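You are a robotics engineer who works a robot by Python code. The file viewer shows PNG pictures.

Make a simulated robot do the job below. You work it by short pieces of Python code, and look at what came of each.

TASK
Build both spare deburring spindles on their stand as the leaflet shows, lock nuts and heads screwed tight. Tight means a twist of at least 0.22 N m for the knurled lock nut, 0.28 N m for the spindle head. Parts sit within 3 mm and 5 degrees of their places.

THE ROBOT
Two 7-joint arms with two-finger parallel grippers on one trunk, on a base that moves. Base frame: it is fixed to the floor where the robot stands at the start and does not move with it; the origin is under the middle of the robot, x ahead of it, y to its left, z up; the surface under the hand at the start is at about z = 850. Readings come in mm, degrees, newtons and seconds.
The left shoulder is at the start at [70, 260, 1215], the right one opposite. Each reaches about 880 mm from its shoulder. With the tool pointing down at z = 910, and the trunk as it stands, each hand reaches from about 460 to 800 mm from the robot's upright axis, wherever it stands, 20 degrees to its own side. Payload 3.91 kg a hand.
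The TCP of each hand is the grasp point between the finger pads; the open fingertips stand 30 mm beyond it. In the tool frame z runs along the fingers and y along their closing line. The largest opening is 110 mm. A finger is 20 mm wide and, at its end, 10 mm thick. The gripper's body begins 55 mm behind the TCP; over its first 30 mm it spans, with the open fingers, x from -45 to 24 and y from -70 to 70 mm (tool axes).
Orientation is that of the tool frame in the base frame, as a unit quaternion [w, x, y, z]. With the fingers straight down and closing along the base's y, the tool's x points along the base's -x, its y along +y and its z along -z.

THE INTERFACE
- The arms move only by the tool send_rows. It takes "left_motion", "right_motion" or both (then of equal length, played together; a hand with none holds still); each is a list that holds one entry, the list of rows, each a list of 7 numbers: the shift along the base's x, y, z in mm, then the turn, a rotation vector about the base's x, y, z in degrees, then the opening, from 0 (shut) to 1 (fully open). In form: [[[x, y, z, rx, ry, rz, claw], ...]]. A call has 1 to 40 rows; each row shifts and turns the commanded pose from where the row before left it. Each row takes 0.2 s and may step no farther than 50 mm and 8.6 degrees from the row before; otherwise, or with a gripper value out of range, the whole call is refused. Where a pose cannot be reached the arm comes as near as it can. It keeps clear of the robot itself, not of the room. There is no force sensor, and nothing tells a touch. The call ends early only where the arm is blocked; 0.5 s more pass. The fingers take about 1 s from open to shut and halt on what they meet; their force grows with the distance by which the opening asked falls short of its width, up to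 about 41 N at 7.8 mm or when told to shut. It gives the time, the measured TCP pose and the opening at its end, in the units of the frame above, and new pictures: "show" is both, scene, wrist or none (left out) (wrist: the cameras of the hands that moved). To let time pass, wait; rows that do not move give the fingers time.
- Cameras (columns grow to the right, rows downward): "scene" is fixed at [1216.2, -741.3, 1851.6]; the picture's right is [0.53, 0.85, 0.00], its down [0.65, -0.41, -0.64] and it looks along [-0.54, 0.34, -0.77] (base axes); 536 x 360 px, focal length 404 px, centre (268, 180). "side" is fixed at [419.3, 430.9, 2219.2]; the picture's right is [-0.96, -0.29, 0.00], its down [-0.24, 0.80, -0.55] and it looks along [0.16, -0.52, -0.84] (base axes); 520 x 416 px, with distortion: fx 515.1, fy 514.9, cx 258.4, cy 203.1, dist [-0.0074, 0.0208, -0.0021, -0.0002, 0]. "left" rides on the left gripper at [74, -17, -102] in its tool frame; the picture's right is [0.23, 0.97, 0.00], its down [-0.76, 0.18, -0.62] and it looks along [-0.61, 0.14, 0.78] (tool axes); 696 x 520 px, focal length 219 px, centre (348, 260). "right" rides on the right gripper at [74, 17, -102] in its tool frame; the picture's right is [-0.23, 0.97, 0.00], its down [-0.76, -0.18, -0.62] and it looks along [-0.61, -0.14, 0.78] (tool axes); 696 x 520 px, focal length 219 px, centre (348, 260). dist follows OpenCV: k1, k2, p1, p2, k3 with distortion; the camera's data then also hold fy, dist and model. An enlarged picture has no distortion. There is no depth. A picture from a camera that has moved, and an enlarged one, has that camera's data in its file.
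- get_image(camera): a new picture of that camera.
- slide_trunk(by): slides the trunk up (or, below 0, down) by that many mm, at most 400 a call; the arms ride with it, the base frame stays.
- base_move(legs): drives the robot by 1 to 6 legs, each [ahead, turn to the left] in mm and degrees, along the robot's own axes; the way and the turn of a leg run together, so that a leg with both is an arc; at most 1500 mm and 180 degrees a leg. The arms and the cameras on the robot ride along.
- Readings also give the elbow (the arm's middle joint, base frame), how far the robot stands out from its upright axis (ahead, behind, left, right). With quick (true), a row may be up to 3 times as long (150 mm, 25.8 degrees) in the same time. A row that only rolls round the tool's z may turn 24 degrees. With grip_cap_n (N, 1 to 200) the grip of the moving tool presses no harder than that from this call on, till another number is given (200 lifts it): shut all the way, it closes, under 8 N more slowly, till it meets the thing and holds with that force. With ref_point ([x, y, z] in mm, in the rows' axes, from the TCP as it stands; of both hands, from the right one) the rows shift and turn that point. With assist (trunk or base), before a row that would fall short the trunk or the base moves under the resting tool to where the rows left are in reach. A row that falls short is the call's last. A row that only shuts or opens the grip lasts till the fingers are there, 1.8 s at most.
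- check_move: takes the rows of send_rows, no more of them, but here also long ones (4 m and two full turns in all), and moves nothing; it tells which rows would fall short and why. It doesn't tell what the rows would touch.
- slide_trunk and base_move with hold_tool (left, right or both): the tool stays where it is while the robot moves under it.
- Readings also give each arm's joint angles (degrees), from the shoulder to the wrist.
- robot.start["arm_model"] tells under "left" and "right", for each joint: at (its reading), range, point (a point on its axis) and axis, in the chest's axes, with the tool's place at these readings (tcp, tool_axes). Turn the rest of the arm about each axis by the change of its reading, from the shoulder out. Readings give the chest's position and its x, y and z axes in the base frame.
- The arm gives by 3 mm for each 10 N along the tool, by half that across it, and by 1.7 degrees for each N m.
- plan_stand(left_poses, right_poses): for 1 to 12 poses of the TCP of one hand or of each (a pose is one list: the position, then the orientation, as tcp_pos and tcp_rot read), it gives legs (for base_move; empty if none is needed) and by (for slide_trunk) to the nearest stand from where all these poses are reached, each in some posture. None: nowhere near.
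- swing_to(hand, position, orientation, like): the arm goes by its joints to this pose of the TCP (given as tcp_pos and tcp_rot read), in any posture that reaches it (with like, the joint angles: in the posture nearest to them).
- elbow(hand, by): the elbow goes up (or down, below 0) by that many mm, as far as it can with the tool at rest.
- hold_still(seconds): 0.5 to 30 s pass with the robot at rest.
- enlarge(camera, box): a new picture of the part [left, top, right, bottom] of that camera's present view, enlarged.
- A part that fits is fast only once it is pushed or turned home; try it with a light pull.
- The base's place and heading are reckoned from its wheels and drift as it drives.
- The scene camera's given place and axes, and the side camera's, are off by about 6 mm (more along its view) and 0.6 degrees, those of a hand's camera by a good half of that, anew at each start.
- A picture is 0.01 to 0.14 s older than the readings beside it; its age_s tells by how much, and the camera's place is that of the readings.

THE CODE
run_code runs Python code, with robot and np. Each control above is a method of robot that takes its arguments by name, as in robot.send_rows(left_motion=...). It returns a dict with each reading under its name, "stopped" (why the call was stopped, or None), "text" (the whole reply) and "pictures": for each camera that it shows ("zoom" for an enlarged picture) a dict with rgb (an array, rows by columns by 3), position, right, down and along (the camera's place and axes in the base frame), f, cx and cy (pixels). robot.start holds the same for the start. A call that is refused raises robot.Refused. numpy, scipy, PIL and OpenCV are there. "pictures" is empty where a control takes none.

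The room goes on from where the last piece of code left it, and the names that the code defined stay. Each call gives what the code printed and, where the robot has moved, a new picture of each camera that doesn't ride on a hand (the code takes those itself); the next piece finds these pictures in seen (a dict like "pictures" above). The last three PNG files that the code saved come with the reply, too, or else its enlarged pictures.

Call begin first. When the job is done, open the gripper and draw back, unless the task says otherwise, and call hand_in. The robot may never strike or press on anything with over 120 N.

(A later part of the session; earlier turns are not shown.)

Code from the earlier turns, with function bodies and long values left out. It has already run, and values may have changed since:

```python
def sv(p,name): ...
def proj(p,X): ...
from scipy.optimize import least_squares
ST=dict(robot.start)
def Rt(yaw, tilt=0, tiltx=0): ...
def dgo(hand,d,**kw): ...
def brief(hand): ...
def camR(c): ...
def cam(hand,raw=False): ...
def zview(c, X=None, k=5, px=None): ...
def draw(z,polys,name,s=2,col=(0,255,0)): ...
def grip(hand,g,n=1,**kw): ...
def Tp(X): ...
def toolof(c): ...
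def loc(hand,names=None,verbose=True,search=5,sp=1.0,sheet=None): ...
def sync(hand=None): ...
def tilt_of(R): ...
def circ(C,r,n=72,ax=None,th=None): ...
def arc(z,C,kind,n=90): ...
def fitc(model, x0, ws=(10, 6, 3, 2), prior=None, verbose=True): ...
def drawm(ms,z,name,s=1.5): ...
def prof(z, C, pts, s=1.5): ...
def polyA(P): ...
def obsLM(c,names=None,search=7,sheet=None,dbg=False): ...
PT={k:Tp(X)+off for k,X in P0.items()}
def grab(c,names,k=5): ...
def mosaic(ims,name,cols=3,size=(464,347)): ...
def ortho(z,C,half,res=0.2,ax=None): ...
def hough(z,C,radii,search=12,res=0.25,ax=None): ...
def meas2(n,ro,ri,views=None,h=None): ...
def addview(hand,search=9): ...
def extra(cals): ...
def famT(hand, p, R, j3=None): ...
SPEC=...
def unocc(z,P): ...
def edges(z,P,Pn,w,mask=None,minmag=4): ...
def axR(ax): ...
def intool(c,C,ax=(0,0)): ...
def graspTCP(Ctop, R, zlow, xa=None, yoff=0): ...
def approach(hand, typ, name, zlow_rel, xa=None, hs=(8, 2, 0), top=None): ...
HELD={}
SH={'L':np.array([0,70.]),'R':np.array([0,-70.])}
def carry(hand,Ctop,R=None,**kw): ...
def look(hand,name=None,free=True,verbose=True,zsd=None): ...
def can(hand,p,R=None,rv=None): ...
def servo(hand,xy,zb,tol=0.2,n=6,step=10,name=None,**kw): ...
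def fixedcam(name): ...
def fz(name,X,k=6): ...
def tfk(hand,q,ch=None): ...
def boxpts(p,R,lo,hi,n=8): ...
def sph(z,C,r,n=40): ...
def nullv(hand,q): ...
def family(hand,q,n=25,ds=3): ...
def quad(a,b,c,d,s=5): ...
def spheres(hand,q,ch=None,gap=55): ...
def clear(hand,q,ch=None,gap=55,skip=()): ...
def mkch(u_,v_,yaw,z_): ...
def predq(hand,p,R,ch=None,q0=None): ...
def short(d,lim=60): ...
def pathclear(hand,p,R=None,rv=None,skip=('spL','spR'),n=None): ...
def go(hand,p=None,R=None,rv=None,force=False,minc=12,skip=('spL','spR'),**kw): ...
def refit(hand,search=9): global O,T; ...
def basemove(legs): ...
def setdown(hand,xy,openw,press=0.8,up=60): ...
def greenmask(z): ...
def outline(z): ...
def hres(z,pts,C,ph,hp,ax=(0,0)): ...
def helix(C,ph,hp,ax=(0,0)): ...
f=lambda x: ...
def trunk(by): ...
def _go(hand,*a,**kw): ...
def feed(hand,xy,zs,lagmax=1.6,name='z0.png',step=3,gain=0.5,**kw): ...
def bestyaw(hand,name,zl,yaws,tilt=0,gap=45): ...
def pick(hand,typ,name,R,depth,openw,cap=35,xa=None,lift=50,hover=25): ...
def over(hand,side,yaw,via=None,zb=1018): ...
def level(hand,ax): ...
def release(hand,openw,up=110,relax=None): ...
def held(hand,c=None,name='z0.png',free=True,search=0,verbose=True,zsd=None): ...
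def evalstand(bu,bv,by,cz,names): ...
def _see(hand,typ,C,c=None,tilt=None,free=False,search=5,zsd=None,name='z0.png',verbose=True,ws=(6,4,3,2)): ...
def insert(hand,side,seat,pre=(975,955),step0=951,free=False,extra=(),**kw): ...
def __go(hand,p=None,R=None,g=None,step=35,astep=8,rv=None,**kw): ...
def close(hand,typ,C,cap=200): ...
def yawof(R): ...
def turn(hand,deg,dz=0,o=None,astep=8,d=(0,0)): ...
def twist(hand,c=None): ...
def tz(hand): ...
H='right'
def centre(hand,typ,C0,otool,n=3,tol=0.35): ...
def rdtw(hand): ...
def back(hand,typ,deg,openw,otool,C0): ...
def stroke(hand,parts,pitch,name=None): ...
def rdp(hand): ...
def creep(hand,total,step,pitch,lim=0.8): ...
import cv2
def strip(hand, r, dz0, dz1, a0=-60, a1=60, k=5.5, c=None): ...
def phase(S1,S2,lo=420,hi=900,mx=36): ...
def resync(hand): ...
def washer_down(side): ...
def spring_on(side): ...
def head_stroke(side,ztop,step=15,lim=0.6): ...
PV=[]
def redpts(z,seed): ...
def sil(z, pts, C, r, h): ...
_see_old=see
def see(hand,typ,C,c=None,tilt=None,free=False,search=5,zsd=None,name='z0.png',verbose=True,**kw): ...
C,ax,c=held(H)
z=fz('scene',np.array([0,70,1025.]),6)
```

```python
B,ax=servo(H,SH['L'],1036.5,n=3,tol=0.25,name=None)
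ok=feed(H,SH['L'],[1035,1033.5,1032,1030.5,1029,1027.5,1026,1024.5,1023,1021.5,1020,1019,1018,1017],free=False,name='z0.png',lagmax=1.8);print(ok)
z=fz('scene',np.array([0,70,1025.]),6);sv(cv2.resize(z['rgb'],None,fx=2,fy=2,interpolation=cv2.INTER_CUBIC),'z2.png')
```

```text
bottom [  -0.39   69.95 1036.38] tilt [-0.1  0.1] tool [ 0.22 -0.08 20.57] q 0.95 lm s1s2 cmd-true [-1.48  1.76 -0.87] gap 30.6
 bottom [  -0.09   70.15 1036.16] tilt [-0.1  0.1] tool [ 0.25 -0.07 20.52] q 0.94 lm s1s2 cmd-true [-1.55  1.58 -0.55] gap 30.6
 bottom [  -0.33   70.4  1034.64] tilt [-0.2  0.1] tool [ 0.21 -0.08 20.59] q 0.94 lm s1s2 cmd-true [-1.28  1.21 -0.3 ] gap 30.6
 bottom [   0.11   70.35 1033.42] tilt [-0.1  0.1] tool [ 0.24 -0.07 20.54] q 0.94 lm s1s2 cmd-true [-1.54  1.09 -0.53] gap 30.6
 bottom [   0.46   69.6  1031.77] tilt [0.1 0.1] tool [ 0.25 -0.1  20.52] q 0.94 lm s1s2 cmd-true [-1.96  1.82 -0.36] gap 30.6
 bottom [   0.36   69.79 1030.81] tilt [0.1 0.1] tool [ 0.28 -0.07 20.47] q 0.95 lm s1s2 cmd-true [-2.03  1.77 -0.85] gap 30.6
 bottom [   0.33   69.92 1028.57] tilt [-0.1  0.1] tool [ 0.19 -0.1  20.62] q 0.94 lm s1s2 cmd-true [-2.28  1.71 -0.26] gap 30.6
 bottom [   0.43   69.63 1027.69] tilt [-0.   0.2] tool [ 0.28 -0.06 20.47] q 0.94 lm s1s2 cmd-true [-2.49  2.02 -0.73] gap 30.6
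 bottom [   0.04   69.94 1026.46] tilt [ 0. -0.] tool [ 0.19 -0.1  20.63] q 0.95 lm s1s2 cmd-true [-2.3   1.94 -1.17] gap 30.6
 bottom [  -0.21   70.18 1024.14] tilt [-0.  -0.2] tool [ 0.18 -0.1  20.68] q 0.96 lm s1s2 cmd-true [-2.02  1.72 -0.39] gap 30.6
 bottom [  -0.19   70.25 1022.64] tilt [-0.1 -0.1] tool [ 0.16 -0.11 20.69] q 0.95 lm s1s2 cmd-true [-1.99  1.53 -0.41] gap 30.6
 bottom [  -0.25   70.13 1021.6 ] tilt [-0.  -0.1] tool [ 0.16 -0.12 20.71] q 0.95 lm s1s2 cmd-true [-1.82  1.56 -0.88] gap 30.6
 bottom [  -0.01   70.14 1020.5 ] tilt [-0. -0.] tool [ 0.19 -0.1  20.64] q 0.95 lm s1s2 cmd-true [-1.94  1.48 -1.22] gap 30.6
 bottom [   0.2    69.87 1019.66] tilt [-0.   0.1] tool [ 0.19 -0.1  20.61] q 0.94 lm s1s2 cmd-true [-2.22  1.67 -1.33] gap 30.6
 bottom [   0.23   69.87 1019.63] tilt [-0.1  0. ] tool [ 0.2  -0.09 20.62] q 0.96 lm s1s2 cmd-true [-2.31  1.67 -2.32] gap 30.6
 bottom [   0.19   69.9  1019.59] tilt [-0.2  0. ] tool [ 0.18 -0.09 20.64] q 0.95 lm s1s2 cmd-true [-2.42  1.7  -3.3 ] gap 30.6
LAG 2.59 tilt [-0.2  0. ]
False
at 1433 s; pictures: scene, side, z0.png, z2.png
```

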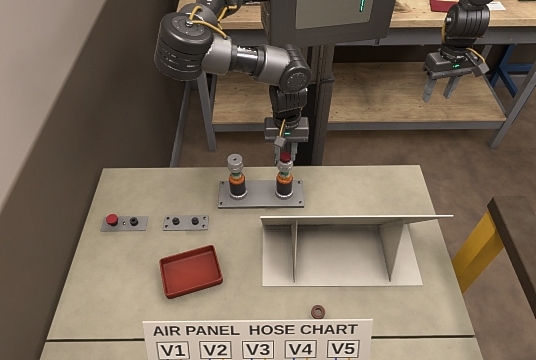

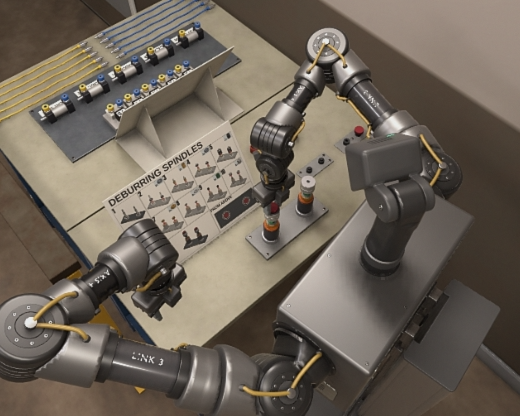

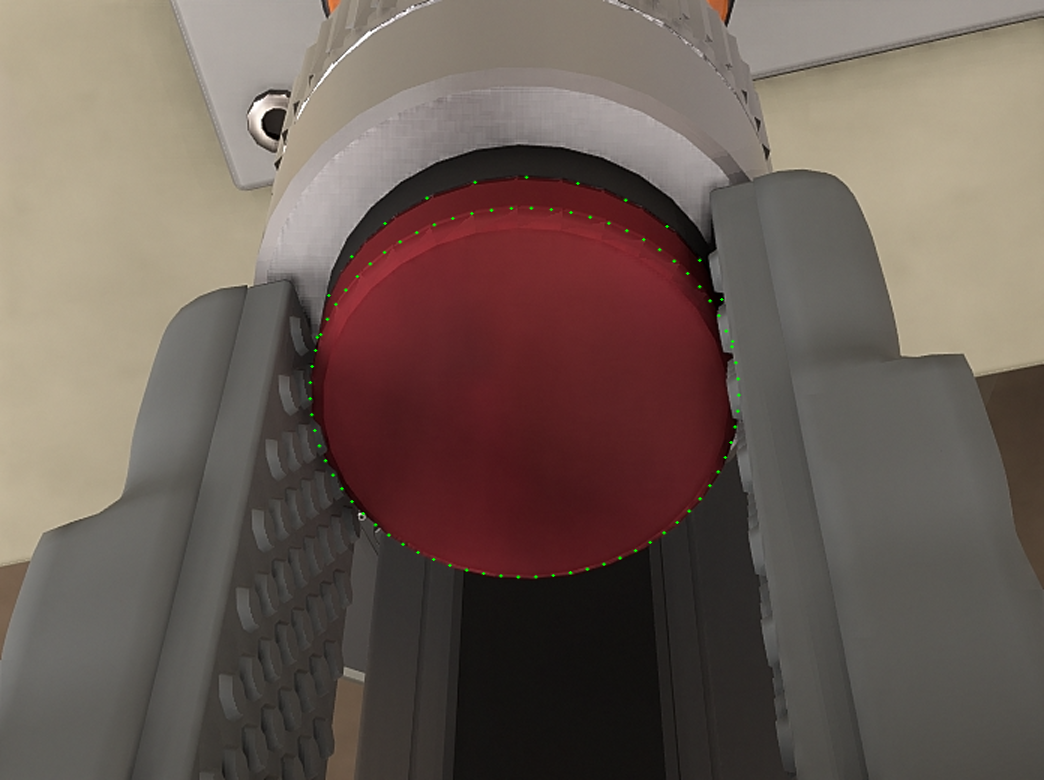

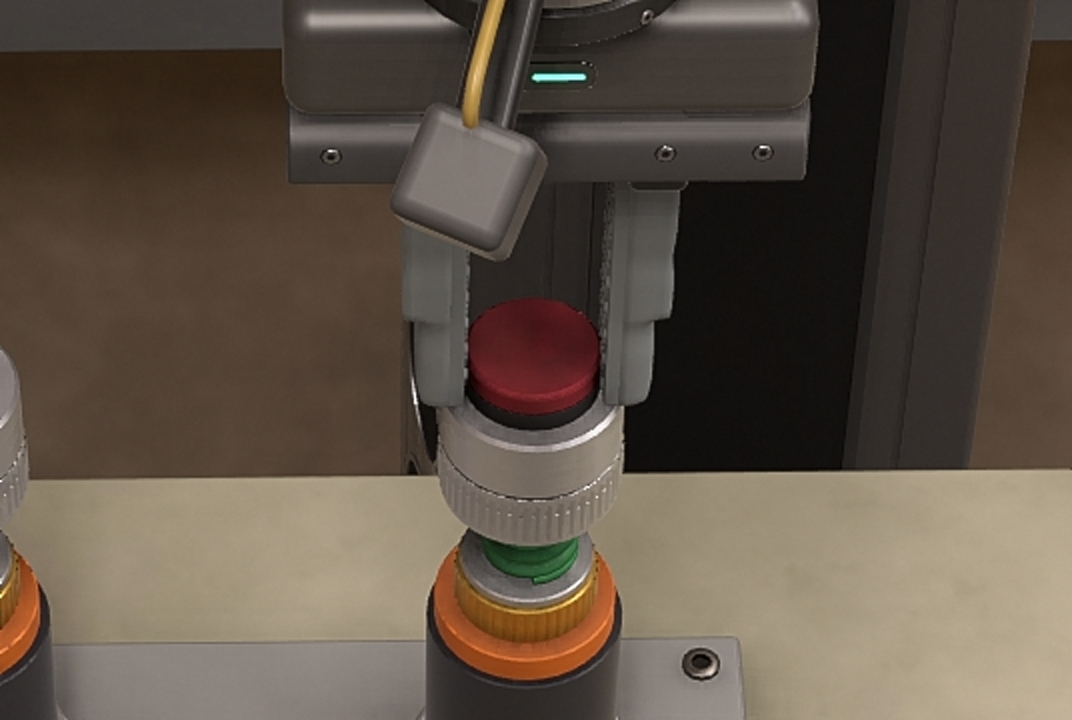

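```python
def push_home(lag0,upto=8.0):
    lag=lag0
    while lag<upto:
        dgo(H,[0,0,-1.4],step=2);lag+=1.4;B,ax=look(H,free=False)
    dgo(H,[0,0,lag-0.5],step=3);print('relaxed');B,ax=look(H,free=False)
    for i in range(2):
        dgo(H,[0,0,1.0],step=2);print('pull',i+1);B2,ax=look(H,free=False)
    dgo(H,[0,0,-2.5],step=2);B3,ax=look(H,free=False,name='z0.png')
    return B,B2,B3
print(push_home(feed.lag))
```

```text
bottom [   0.09   70.15 1019.32] tilt [-0.2  0. ] tool [ 0.14 -0.1  20.7 ] q 0.94 lm s1s2 cmd-true [-2.33  1.42 -4.49] gap 30.6
 bottom [   0.13   70.13 1019.4 ] tilt [-0.2  0. ] tool [ 0.18 -0.08 20.63] q 0.95 lm s1s2 cmd-true [-2.33  1.42 -5.91] gap 30.6
 bottom [   0.11   70.11 1019.44] tilt [-0.2 -0.1] tool [ 0.21 -0.06 20.6 ] q 0.95 lm s1s2 cmd-true [-2.24  1.41 -7.3 ] gap 30.6
 bottom [   0.21   70.12 1019.5 ] tilt [-0.2 -0.1] tool [ 0.25 -0.05 20.54] q 0.95 lm s1s2 cmd-true [-2.28  1.39 -8.71] gap 30.6
relaxed
 bottom [  -0.04   70.31 1019.14] tilt [-0.2 -0.1] tool [ 0.03 -0.15 20.87] q 0.91 lm s1s2 cmd-true [-2.28  1.34 -0.99] gap 30.6
pull 1
 bottom [   0.15   70.15 1019.48] tilt [-0.2 -0.1] tool [ 0.22 -0.07 20.58] q 0.93 lm s1s2 cmd-true [-2.28  1.41 -0.04] gap 30.6
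pull 2
 bottom [   0.22   70.13 1019.58] tilt [-0.2 -0. ] tool [ 0.25 -0.07 20.52] q 0.94 lm s1s2 cmd-true [-2.34  1.45  0.91] gap 30.6
 bottom [  -0.02   70.42 1019.27] tilt [-0.2 -0. ] tool [ 0.11 -0.11 20.75] q 0.93 lm s1s2 cmd-true [-2.23  1.18 -1.5 ] gap 30.6
(array([  -0.04,   70.31, 1019.14]), array([   0.22,   70.13, 1019.58]), array([  -0.02,   70.42, 1019.27]))
at 1436 s; pictures: scene, side, z0.png
```

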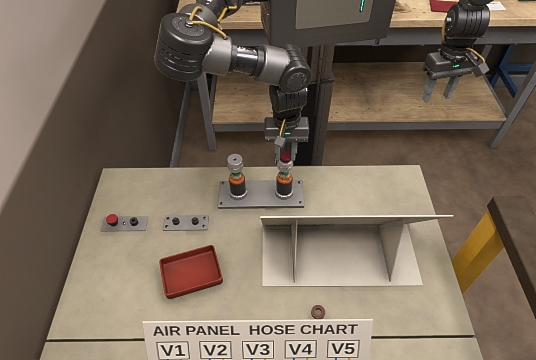

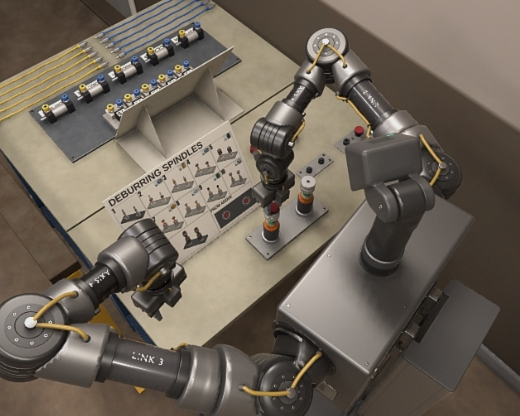

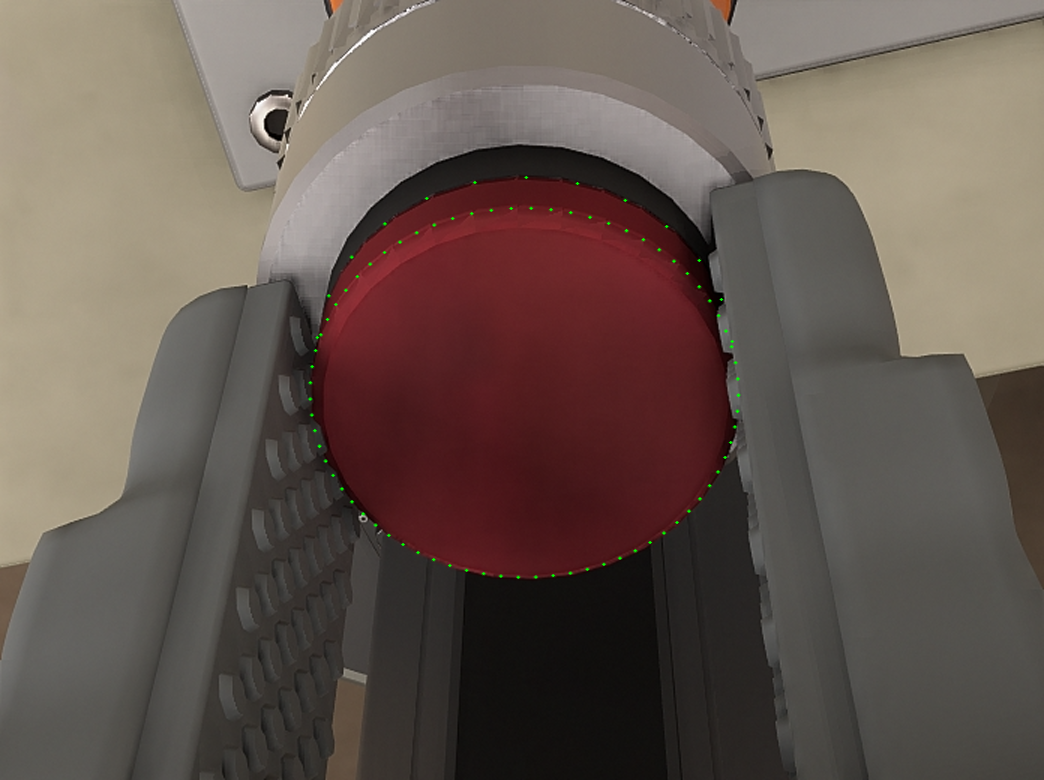

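```python
dgo(H,[0,0,-4],step=2);look(H,free=False);dgo(H,[0,0,4.5],step=3)
grip(H,50/110);HELD.pop(H);dgo(H,[0,0,22],step=8);c=loc(H)
C,ax,c=see(H,'pad',np.array([0,70,1029.3]),c=c,name='z2.png');padL=C.copy()
dgo(H,[0,0,22],step=20);resync(H)
go(H,[85,-180,1090],Rt(0),step=25);go(H,[100,-290,1000],Rt(30),step=25);brief(H)
for yw in(45,60):
    R=Rt(yw);print(yw,can(H,np.array([100,-429.5,935.]),R)[:200],pathclear(H,np.array([100,-429.5,935.]),R))
```

```text
bottom [  -0.07   70.1  1019.51] tilt [-0.1 -0.2] tool [ 0.18 -0.1  20.65] q 0.95 lm s1s2 cmd-true [-2.03  1.53 -5.64] gap 30.6
loc ['s1', 's2'] shift [ 0.23  0.02 -0.44] [ 0.01  0.04 -0.08] res 0.001
pad [   0.15   70.11 1029.52] inl 0.98 730
resync [-1.16  2.5  -0.7 ]
right cmd [ 100. -290. 1000.] err [1.34 0.03 0.87] [ 0.26  0.02 -0.16] gap 49.9 q [  99.   68. -125.   91.  -63.    3.  -87.] elb [ -98. -364. 1374.] chest z 1362.6
45 every row is in reach {'leaf': (269, 'cam', np.float64(0.17)), 'chart': (296, 'cam', np.float64(0.17)), 'tray': (149, 'fing', np.float64(0.17)), 'rail': (790, 'upper', np.float64(1.0)), 'post': (808, 'body', np.float64(0.17)), 'wall': (39, 'body', np.float64(1.0))}
60 every row is in reach {'leaf': (266, 'cam', np.float64(0.17)), 'chart': (297, 'cam', np.float64(0.17)), 'tray': (148, 'fing', np.float64(0.17)), 'rail': (790, 'upper', np.float64(1.0)), 'post': (809, 'body', np.float64(0.17)), 'wall': (48, 'body', np.float64(1.0))}
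at 1445 s; pictures: scene, side, z2.png
```

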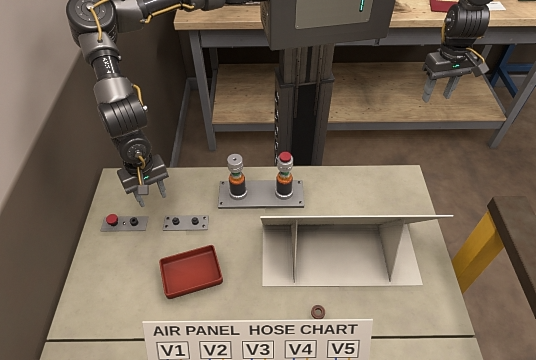

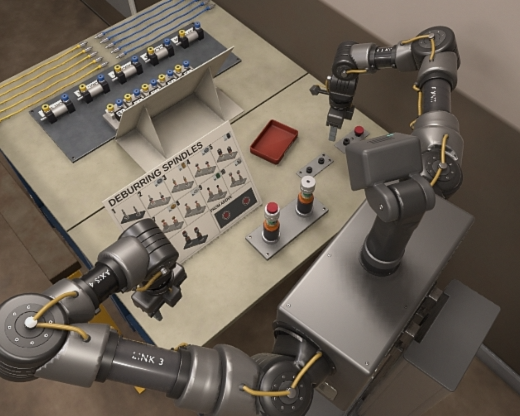

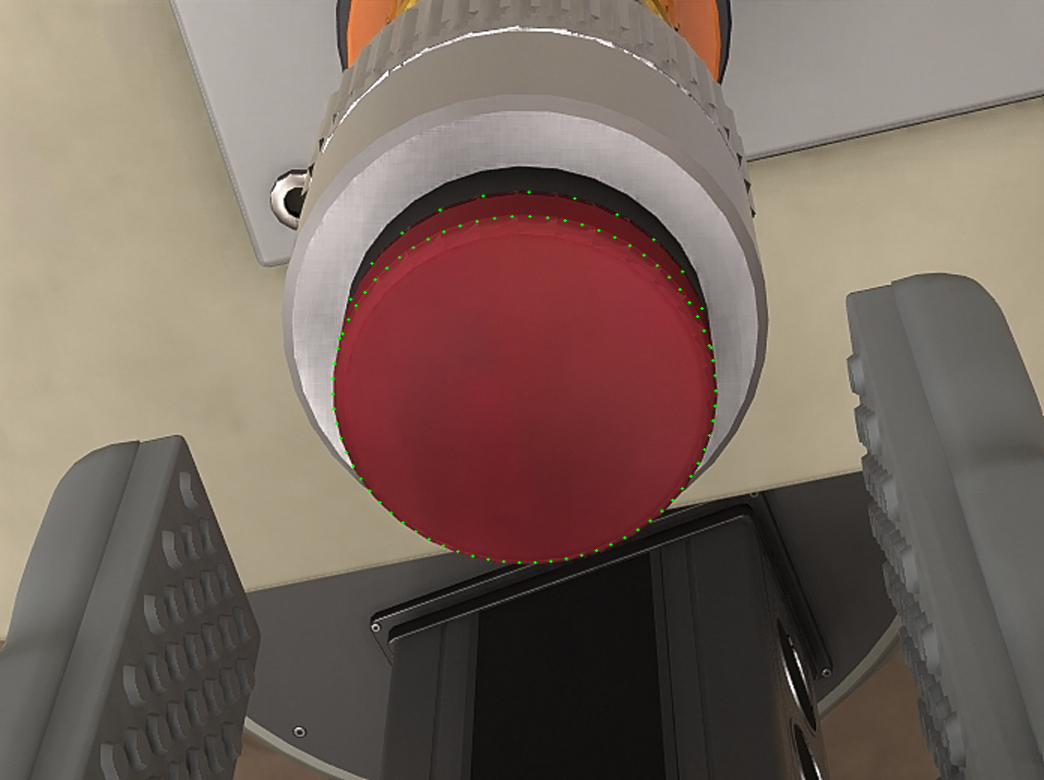

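```python
go(H,[100,-429.5,945],Rt(60),step=18);brief(H)
pick(H,'pad','pad1',Rt(60),8.3,44,cap=200,lift=4)
dgo(H,[0,0,6],step=3);held(H,name=None);dgo(H,[0,0,30],step=5);C,ax,c=held(H);brief(H)
```

```text
right cmd [ 100.  -429.5  945. ] err [ 0.68  0.94 -0.43] [ 0.08  0.08 -0.33] gap 49.9 q [  87.   67. -128.   61.  -53.   18. -140.] elb [ -98. -365. 1334.] chest z 1359.9
seen [  98.8 -428.   881.4] 0.99
 h 11.3 off [0.69 0.33 0.93] part [  99.31 -427.91  882.58] q 0.87
 h 3 off [-0.14  0.33 -0.02] part [ 100.32 -429.29  882.41] q 0.92
 h 0 off [ 0.02  0.23 -0.16] part [  98.98 -429.72  880.95] q 0.95
closed gap 30.4 in tool [-0.4  -0.21 21.11] tilt [0. 0.] q 0.91 top [  98.2 -430.   881.4]
held top [  99.06 -429.66  885.69] tilt [-0.01 -0.08] in tool [-0.3  -0.16 20.92] slip [ 0.1   0.05 -0.19] q 0.85 gap 30.4
right cmd [  98.1 -429.8  906.5] err [ 0.79 -0.4   0.73] [ 0.16  0.   -0.44] gap 30.4 q [  80.   64. -127.   56.  -47.   20. -139.] elb [ -90. -356. 1308.] chest z 1359.9
held top [  98.52 -429.6   890.78] tilt [-0.04  0.07] in tool [-0.43 -0.23 21.2 ] slip [-0.13 -0.07  0.28] q 0.86 gap 30.4
held top [  97.88 -428.57  921.5 ] tilt [-0.01  0.09] in tool [-0.41 -0.25 21.17] slip [ 0.02 -0.01 -0.03] q 0.88 gap 30.4
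right cmd [  98.1 -429.8  942.5] err [ 0.49  0.47 -1.07] [ 0.08  0.08 -0.33] gap 30.4 q [  86.   68. -127.   61.  -53.   17. -140.] elb [ -98. -368. 1332.] chest z 1359.9
at 1455 s; pictures: scene, side, z1.png, z0.png
```

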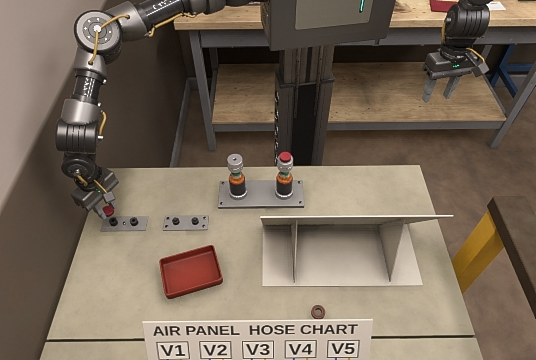

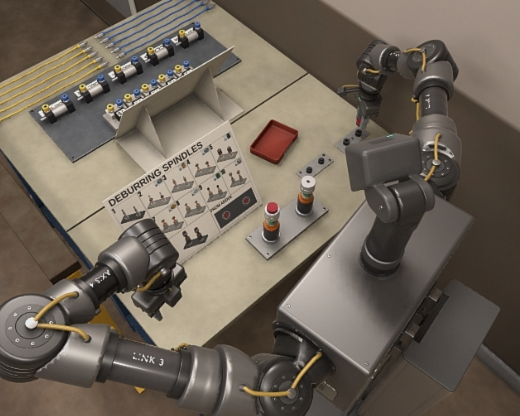

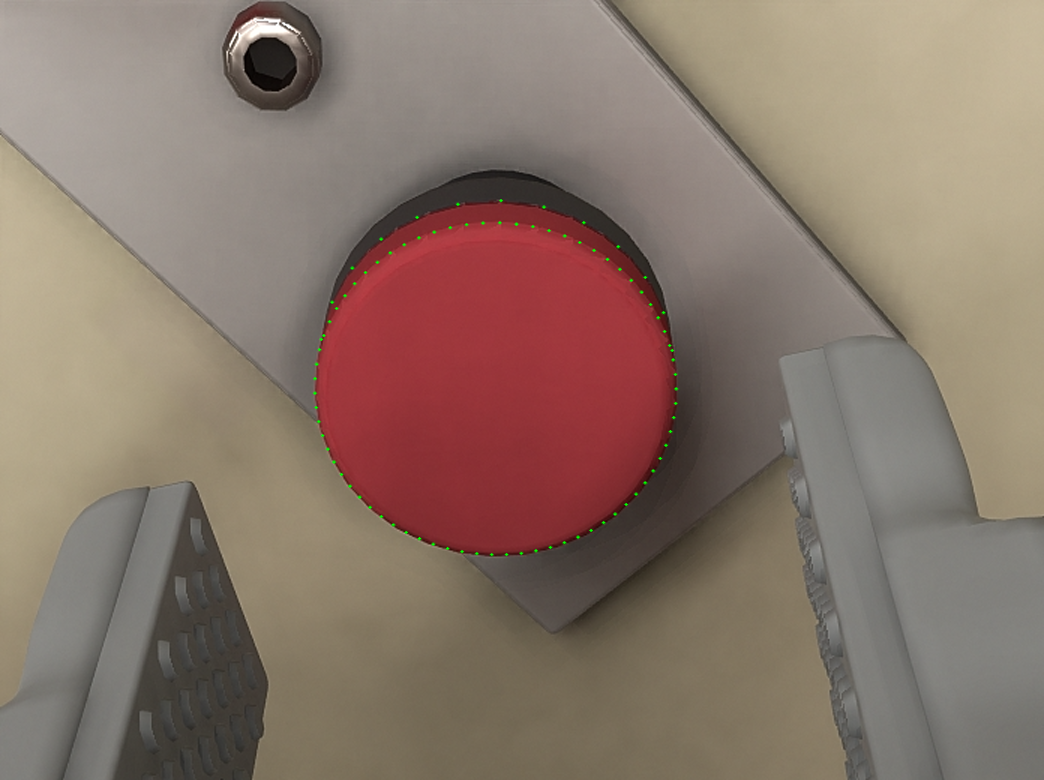

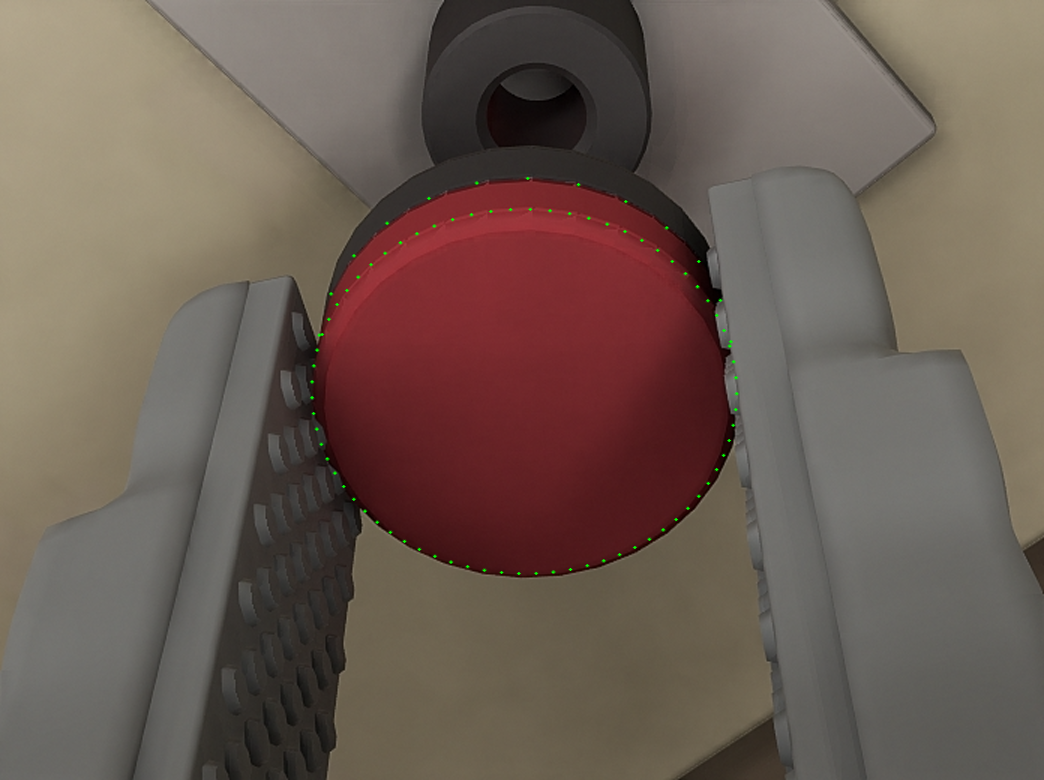

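```python
carry(H,[100,-330,950],step=18)
carry(H,[100,-260,990],Rt(0),step=18,astep=6)
carry(H,[85,-180,1070],step=18);brief(H)
carry(H,[0,-70,1068],step=18);brief(H)
B,ax=servo(H,SH['R'],1045,n=3,name=None)
B,ax=servo(H,SH['R'],1036.5,n=6,tol=0.25,name=None)
ok=feed(H,SH['R'],[1035,1033.5,1032,1030.5,1029,1027.5,1026,1024.5,1023,1021.5,1020,1019,1018,1017],free=False,name='z0.png',lagmax=1.8);print(ok)
z=fz('scene',np.array([0,-70,1025.]),6);sv(cv2.resize(z['rgb'],None,fx=2,fy=2,interpolation=cv2.INTER_CUBIC),'z2.png')
```

```text
right cmd [  85.4 -180.2 1091.2] err [-1.07  0.08  0.99] [-0.05 -0.25 -0.04] gap 30.4 q [ 110.   62. -120.  111.  -76.    4.  -33.] elb [ -75. -345. 1416.] chest z 1359.4
right cmd [   0.4  -70.2 1089.2] err [0.03 0.64 0.49] [-0.02 -0.36 -0.04] gap 30.4 q [ 107.   52. -116.  135.  -74.   -2.    1.] elb [ -29. -292. 1420.] chest z 1360.2
 bottom [   0.39  -70.29 1044.41] tilt [-0.1 -0.1] tool [-0.03 -0.08 20.3 ] q 0.88 lm s1s2s3w1w2w3 cmd-true [-0.1   0.15 -0.02] gap 30.4
 bottom [   0.15  -70.13 1044.82] tilt [-0.1 -0.2] tool [-0.08 -0.1  20.38] q 0.88 lm s1s2s3w1w2w3 cmd-true [-0.07  0.18 -0.22] gap 30.4
 bottom [   0.31  -70.19 1036.71] tilt [-0.1 -0.2] tool [-0.08 -0.11 20.39] q 0.89 lm s1s2s3w1w2w3 cmd-true [-0.31  0.3  -0.41] gap 30.4
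 bottom [   0.09  -70.05 1036.93] tilt [-0.1 -0.2] tool [-0.04 -0.09 20.32] q 0.9 lm s1s2s3w1w2w3 cmd-true [-0.22  0.24 -0.67] gap 30.4
 bottom [  -0.96  -70.2  1034.49] tilt [-0.1 -0.2] tool [-0.1  -0.12 20.42] q 0.87 lm s1s2s3w1w2w3 cmd-true [ 0.74  0.44 -0.2 ] gap 30.4
 bottom [  -0.47  -70.17 1033.45] tilt [-0.1 -0.1] tool [-0.12 -0.14 20.44] q 0.86 lm s1s2s3w1w2w3 cmd-true [ 0.69  0.54 -0.68] gap 30.4
 bottom [   0.02  -70.07 1032.  ] tilt [-0.1 -0.2] tool [-0.08 -0.11 20.38] q 0.88 lm s1s2s3w1w2w3 cmd-true [ 0.5   0.5  -0.67] gap 30.4
 bottom [   0.16  -70.27 1030.51] tilt [-0.1 -0.1] tool [-0.05 -0.1  20.33] q 0.89 lm s1s2s3w1w2w3 cmd-true [ 0.36  0.72 -0.63] gap 30.4
 bottom [   0.26  -70.29 1029.06] tilt [-0.1 -0.1] tool [-0.08 -0.11 20.38] q 0.87 lm s1s2s3w1w3 cmd-true [ 0.16  0.88 -0.72] gap 30.4
 bottom [   0.    -69.68 1027.29] tilt [-0.2 -0.2] tool [-0.14 -0.13 20.48] q 0.88 lm s1s2s3w1w2w3 cmd-true [ 0.28  0.4  -0.56] gap 30.4
 bottom [   0.49  -69.75 1026.21] tilt [-0.1 -0.1] tool [-0.04 -0.09 20.3 ] q 0.89 lm s1s2s3w1w3 cmd-true [-0.18  0.3  -0.8 ] gap 30.4
 bottom [  -0.16  -69.95 1024.3 ] tilt [-0.1 -0.2] tool [-0.13 -0.13 20.48] q 0.87 lm s1s2s3w1w2w3 cmd-true [ 0.21  0.41 -0.57] gap 30.4
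 bottom [   0.17  -69.94 1022.71] tilt [-0.1 -0.1] tool [-0.03 -0.09 20.28] q 0.9 lm s1s2s3w1w3 cmd-true [-0.03  0.35 -0.28] gap 30.4
 bottom [   0.09  -69.94 1021.66] tilt [-0.1 -0.2] tool [-0.08 -0.1  20.39] q 0.9 lm s1s2s3w1w3 cmd-true [-0.01  0.31 -0.84] gap 30.4
 bottom [   0.15  -70.05 1019.73] tilt [-0.1 -0.1] tool [-0.07 -0.1  20.34] q 0.89 lm s1s2s3w1w3 cmd-true [-0.18  0.4  -0.35] gap 30.4
 bottom [  -0.   -69.9 1019.5] tilt [-0.1 -0.2] tool [-0.17 -0.15 20.52] q 0.87 lm s1s2s3w1w3 cmd-true [-0.14  0.32 -1.31] gap 30.4
 bottom [  -0.03  -69.92 1019.44] tilt [-0.1 -0.2] tool [-0.18 -0.16 20.55] q 0.87 lm s1s2s3w1w3 cmd-true [-0.13  0.3  -2.28] gap 30.4
 bottom [   0.06  -69.91 1019.57] tilt [-0.1 -0.2] tool [-0.11 -0.12 20.42] q 0.89 lm s1s2s3w1w3 cmd-true [-0.14  0.2  -3.28] gap 30.4
LAG 2.57 tilt [-0.1 -0.2]
False
at 1473 s; pictures: scene, side, z0.png, z2.png
```

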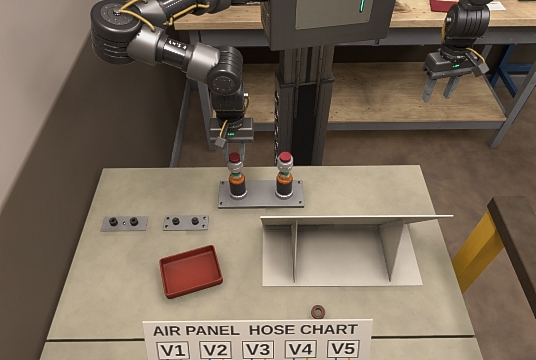

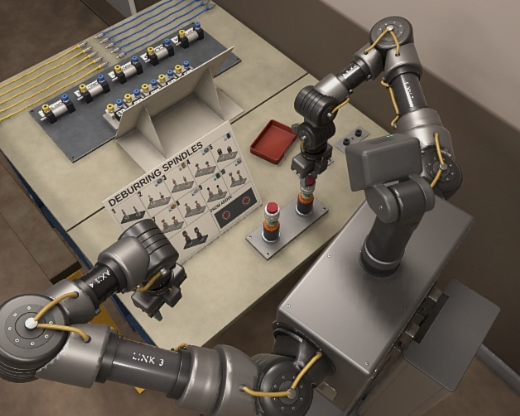

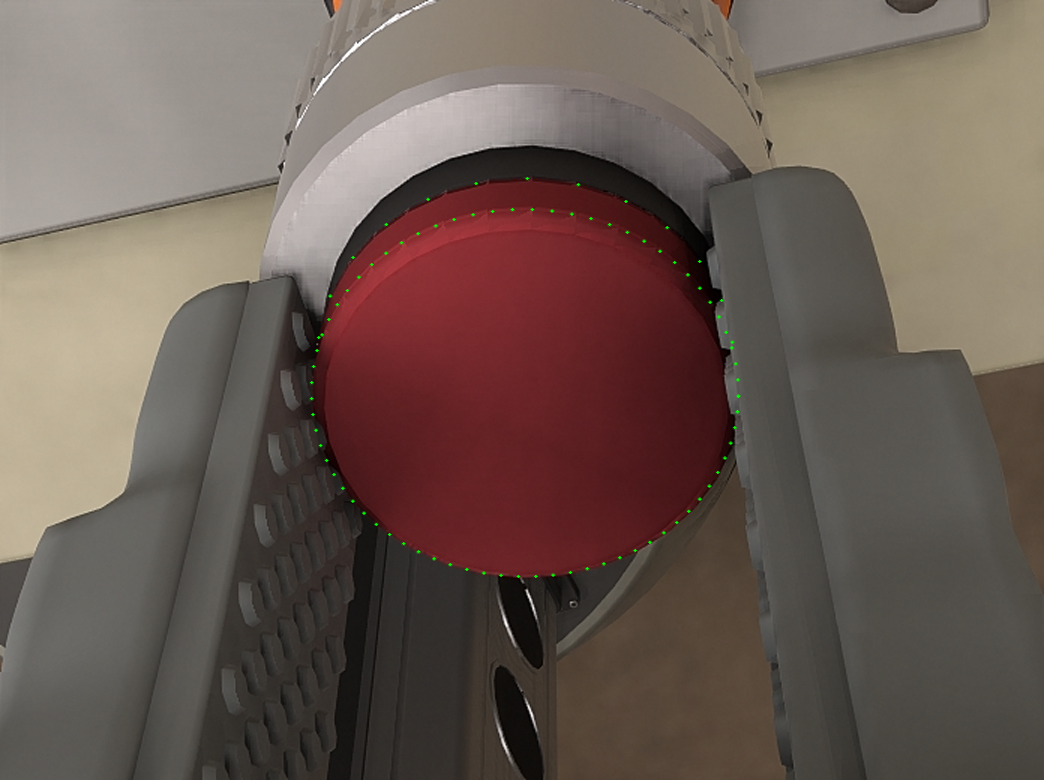

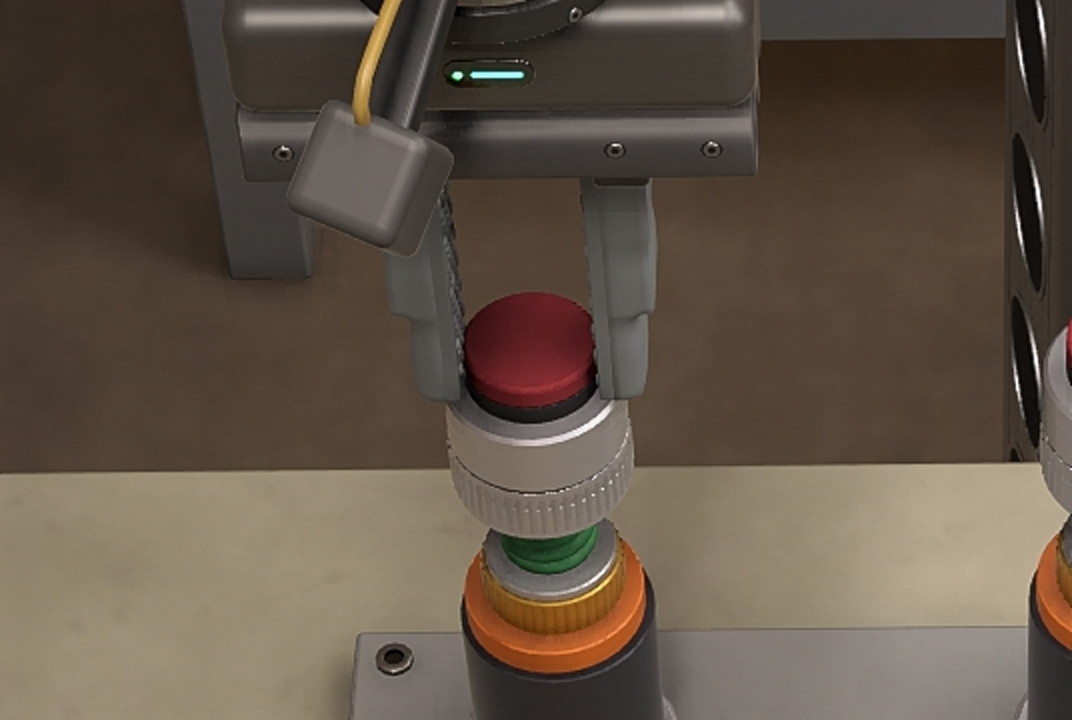

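```python
B,B2,B3=push_home(feed.lag)
if B2[2]-B[2]<0.7:
    dgo(H,[0,0,-4],step=2);look(H,free=False);dgo(H,[0,0,4.5],step=3)
    grip(H,50/110);HELD.pop(H);dgo(H,[0,0,22],step=8);c=loc(H)
    C,ax,c=see(H,'pad',np.array([0,-70,1029.3]),c=c,name='z2.png');padR=C.copy()
    dgo(H,[0,0,22],step=20);resync(H);brief(H)
```

```text
bottom [   0.    -69.93 1019.5 ] tilt [-0.1 -0.2] tool [-0.13 -0.13 20.45] q 0.88 lm s1s2s3w1w3 cmd-true [-0.09  0.24 -4.64] gap 30.4
 bottom [   0.11  -69.93 1019.62] tilt [-0.1 -0.2] tool [-0.07 -0.1  20.35] q 0.89 lm s1s2s3w1w3 cmd-true [-0.15  0.21 -6.06] gap 30.4
 bottom [   0.01  -69.87 1019.53] tilt [-0.1 -0.3] tool [-0.04 -0.11 20.33] q 0.89 lm s1s2s3w1w3 cmd-true [ 0.03  0.17 -7.35] gap 30.4
 bottom [   0.07  -69.86 1019.51] tilt [-0.1 -0.4] tool [-0.06 -0.13 20.35] q 0.88 lm s1s2s3w1w3 cmd-true [-0.01  0.2  -8.75] gap 30.4
relaxed
 bottom [   0.04  -69.88 1019.56] tilt [-0.1 -0.4] tool [-0.05 -0.13 20.31] q 0.87 lm s1s2s3w1w3 cmd-true [ 0.04  0.22 -1.09] gap 30.4
pull 1
 bottom [   0.18  -69.89 1019.69] tilt [-0.1 -0.3] tool [ 0.02 -0.09 20.2 ] q 0.89 lm s1s2s3w1w3 cmd-true [-0.07  0.18 -0.11] gap 30.4
pull 2
 bottom [   0.04  -69.9  1019.57] tilt [-0.1 -0.3] tool [-0.1  -0.14 20.36] q 0.87 lm s1s2s3w1w3 cmd-true [-0.06  0.23  0.86] gap 30.4
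 bottom [   0.12  -69.95 1019.65] tilt [-0.1 -0.3] tool [-0.03 -0.11 20.27] q 0.87 lm s1s2s3w1w3 cmd-true [-0.05  0.26 -1.63] gap 30.4
 bottom [   0.16  -69.88 1019.58] tilt [-0.1 -0.4] tool [-0.06 -0.13 20.33] q 0.87 lm s1s2s3w1w3 cmd-true [-0.09  0.21 -5.62] gap 30.4
loc ['s1', 's2', 's3', 'w1', 'w2', 'w3'] shift [-0.53 -0.43  0.13] [-0.04  0.01 -0.05] res 0.039
pad [   0.07  -70.04 1029.61] inl 0.97 730
resync [ 1.21  0.95 -0.24]
right cmd [  -1.3  -70.7 1093. ] err [-0.35  1.48 -0.46] [ 0.03 -0.11 -0.15] gap 50.5 q [ 108.   52. -117.  136.  -73.   -1.    1.] elb [ -28. -294. 1428.] chest z 1360.3
at 1480 s; pictures: scene, side, z0.png, z2.png
```

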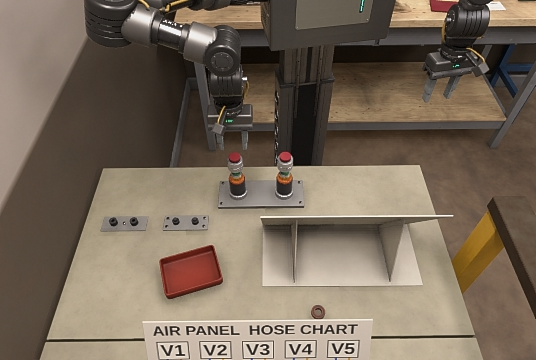

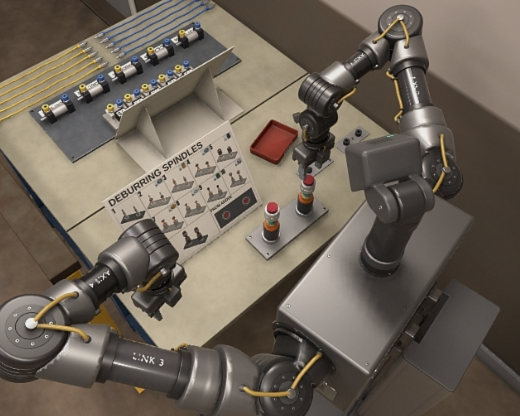

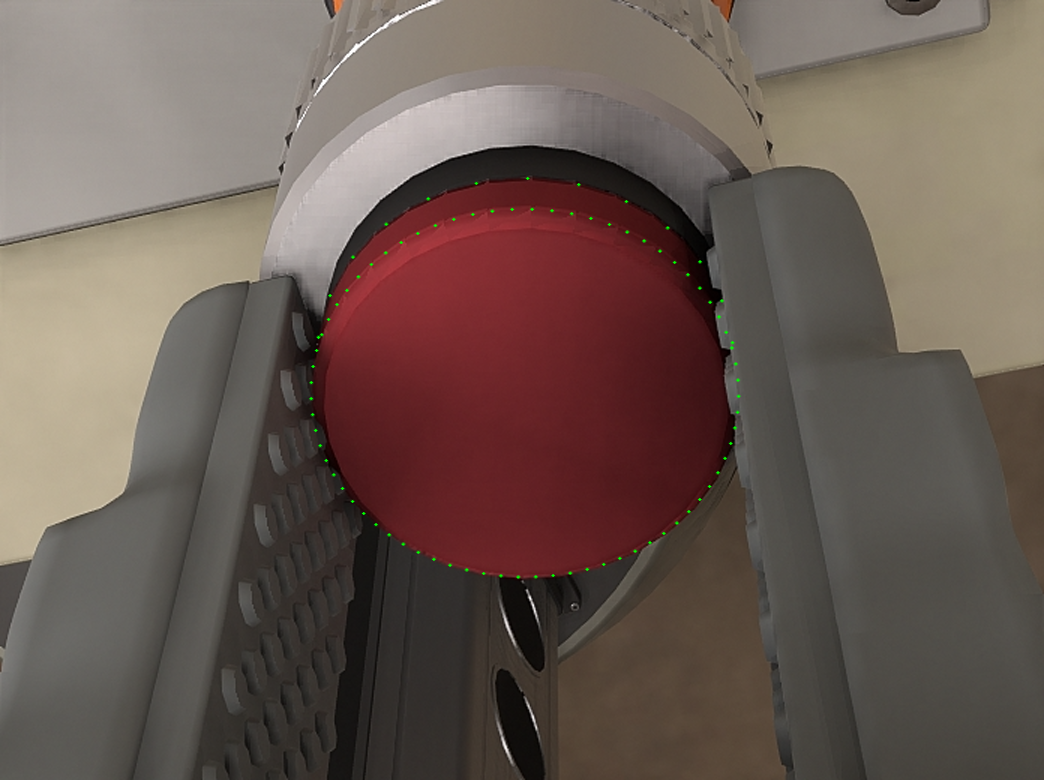

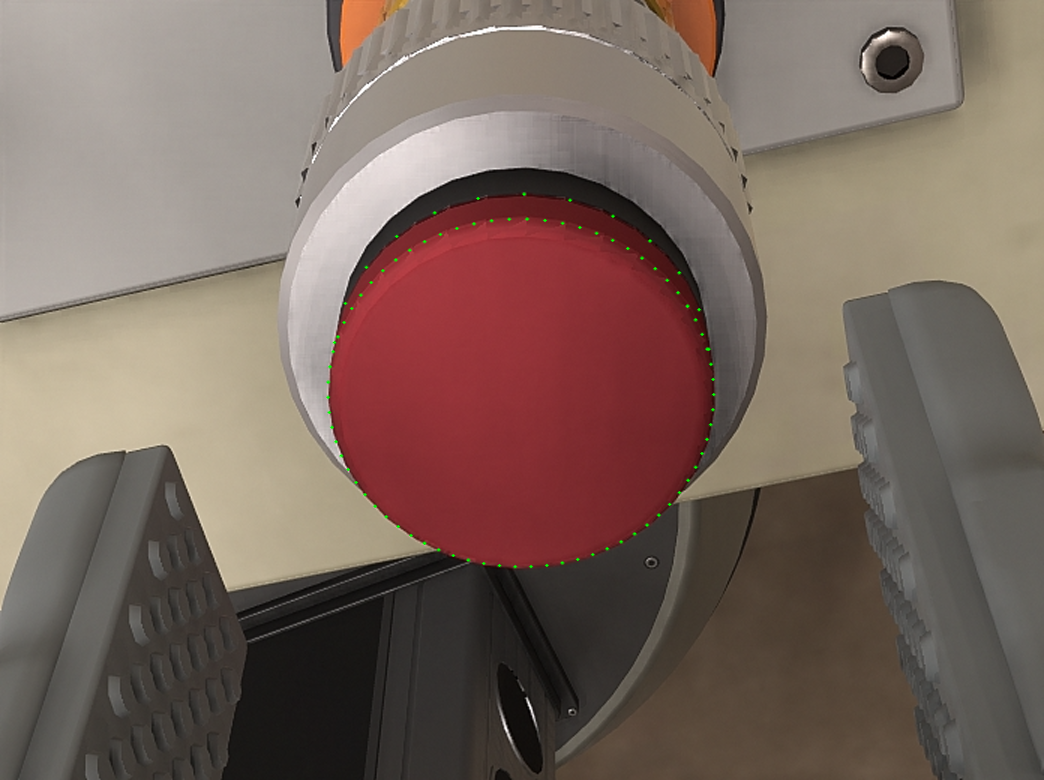

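```python
go(H,[60,-200,1095],Rt(0),step=25);go(H,[60,-280,1080],Rt(0),step=25);grip(H,1.0);brief(H)
z=fz('scene',np.array([0,0,945.]),5.5);sv(cv2.resize(z['rgb'],None,fx=2,fy=2,interpolation=cv2.INTER_CUBIC),'z0.png')
z=fz('side',np.array([185,215,983.]),2.4);sv(cv2.resize(z['rgb'],None,fx=2.4,fy=2.4,interpolation=cv2.INTER_CUBIC),'z1.png')
a=robot.start['pictures'];b1=robot.get_image(camera='scene')['pictures']['scene']['rgb'];b2=robot.get_image(camera='side')['pictures']['side']['rgb']
pad_=lambda im:np.pad(im,((0,0),(0,536-im.shape[1]),(0,0)))
sv(np.vstack([np.hstack([a['scene']['rgb'],b1]),np.hstack([pad_(a['side']['rgb']),pad_(b2)])]),'z2.png')
```

```text
right cmd [  60. -280. 1080.] err [-0.33  0.96 -0.53] [ 0.22  0.06 -0.15] gap 109.9 q [ 112.   75. -123.  105.  -78.    3.  -51.] elb [-140. -388. 1395.] chest z 1363.3
at 1486 s; pictures: scene, side, z0.png, z1.png, z2.png
```

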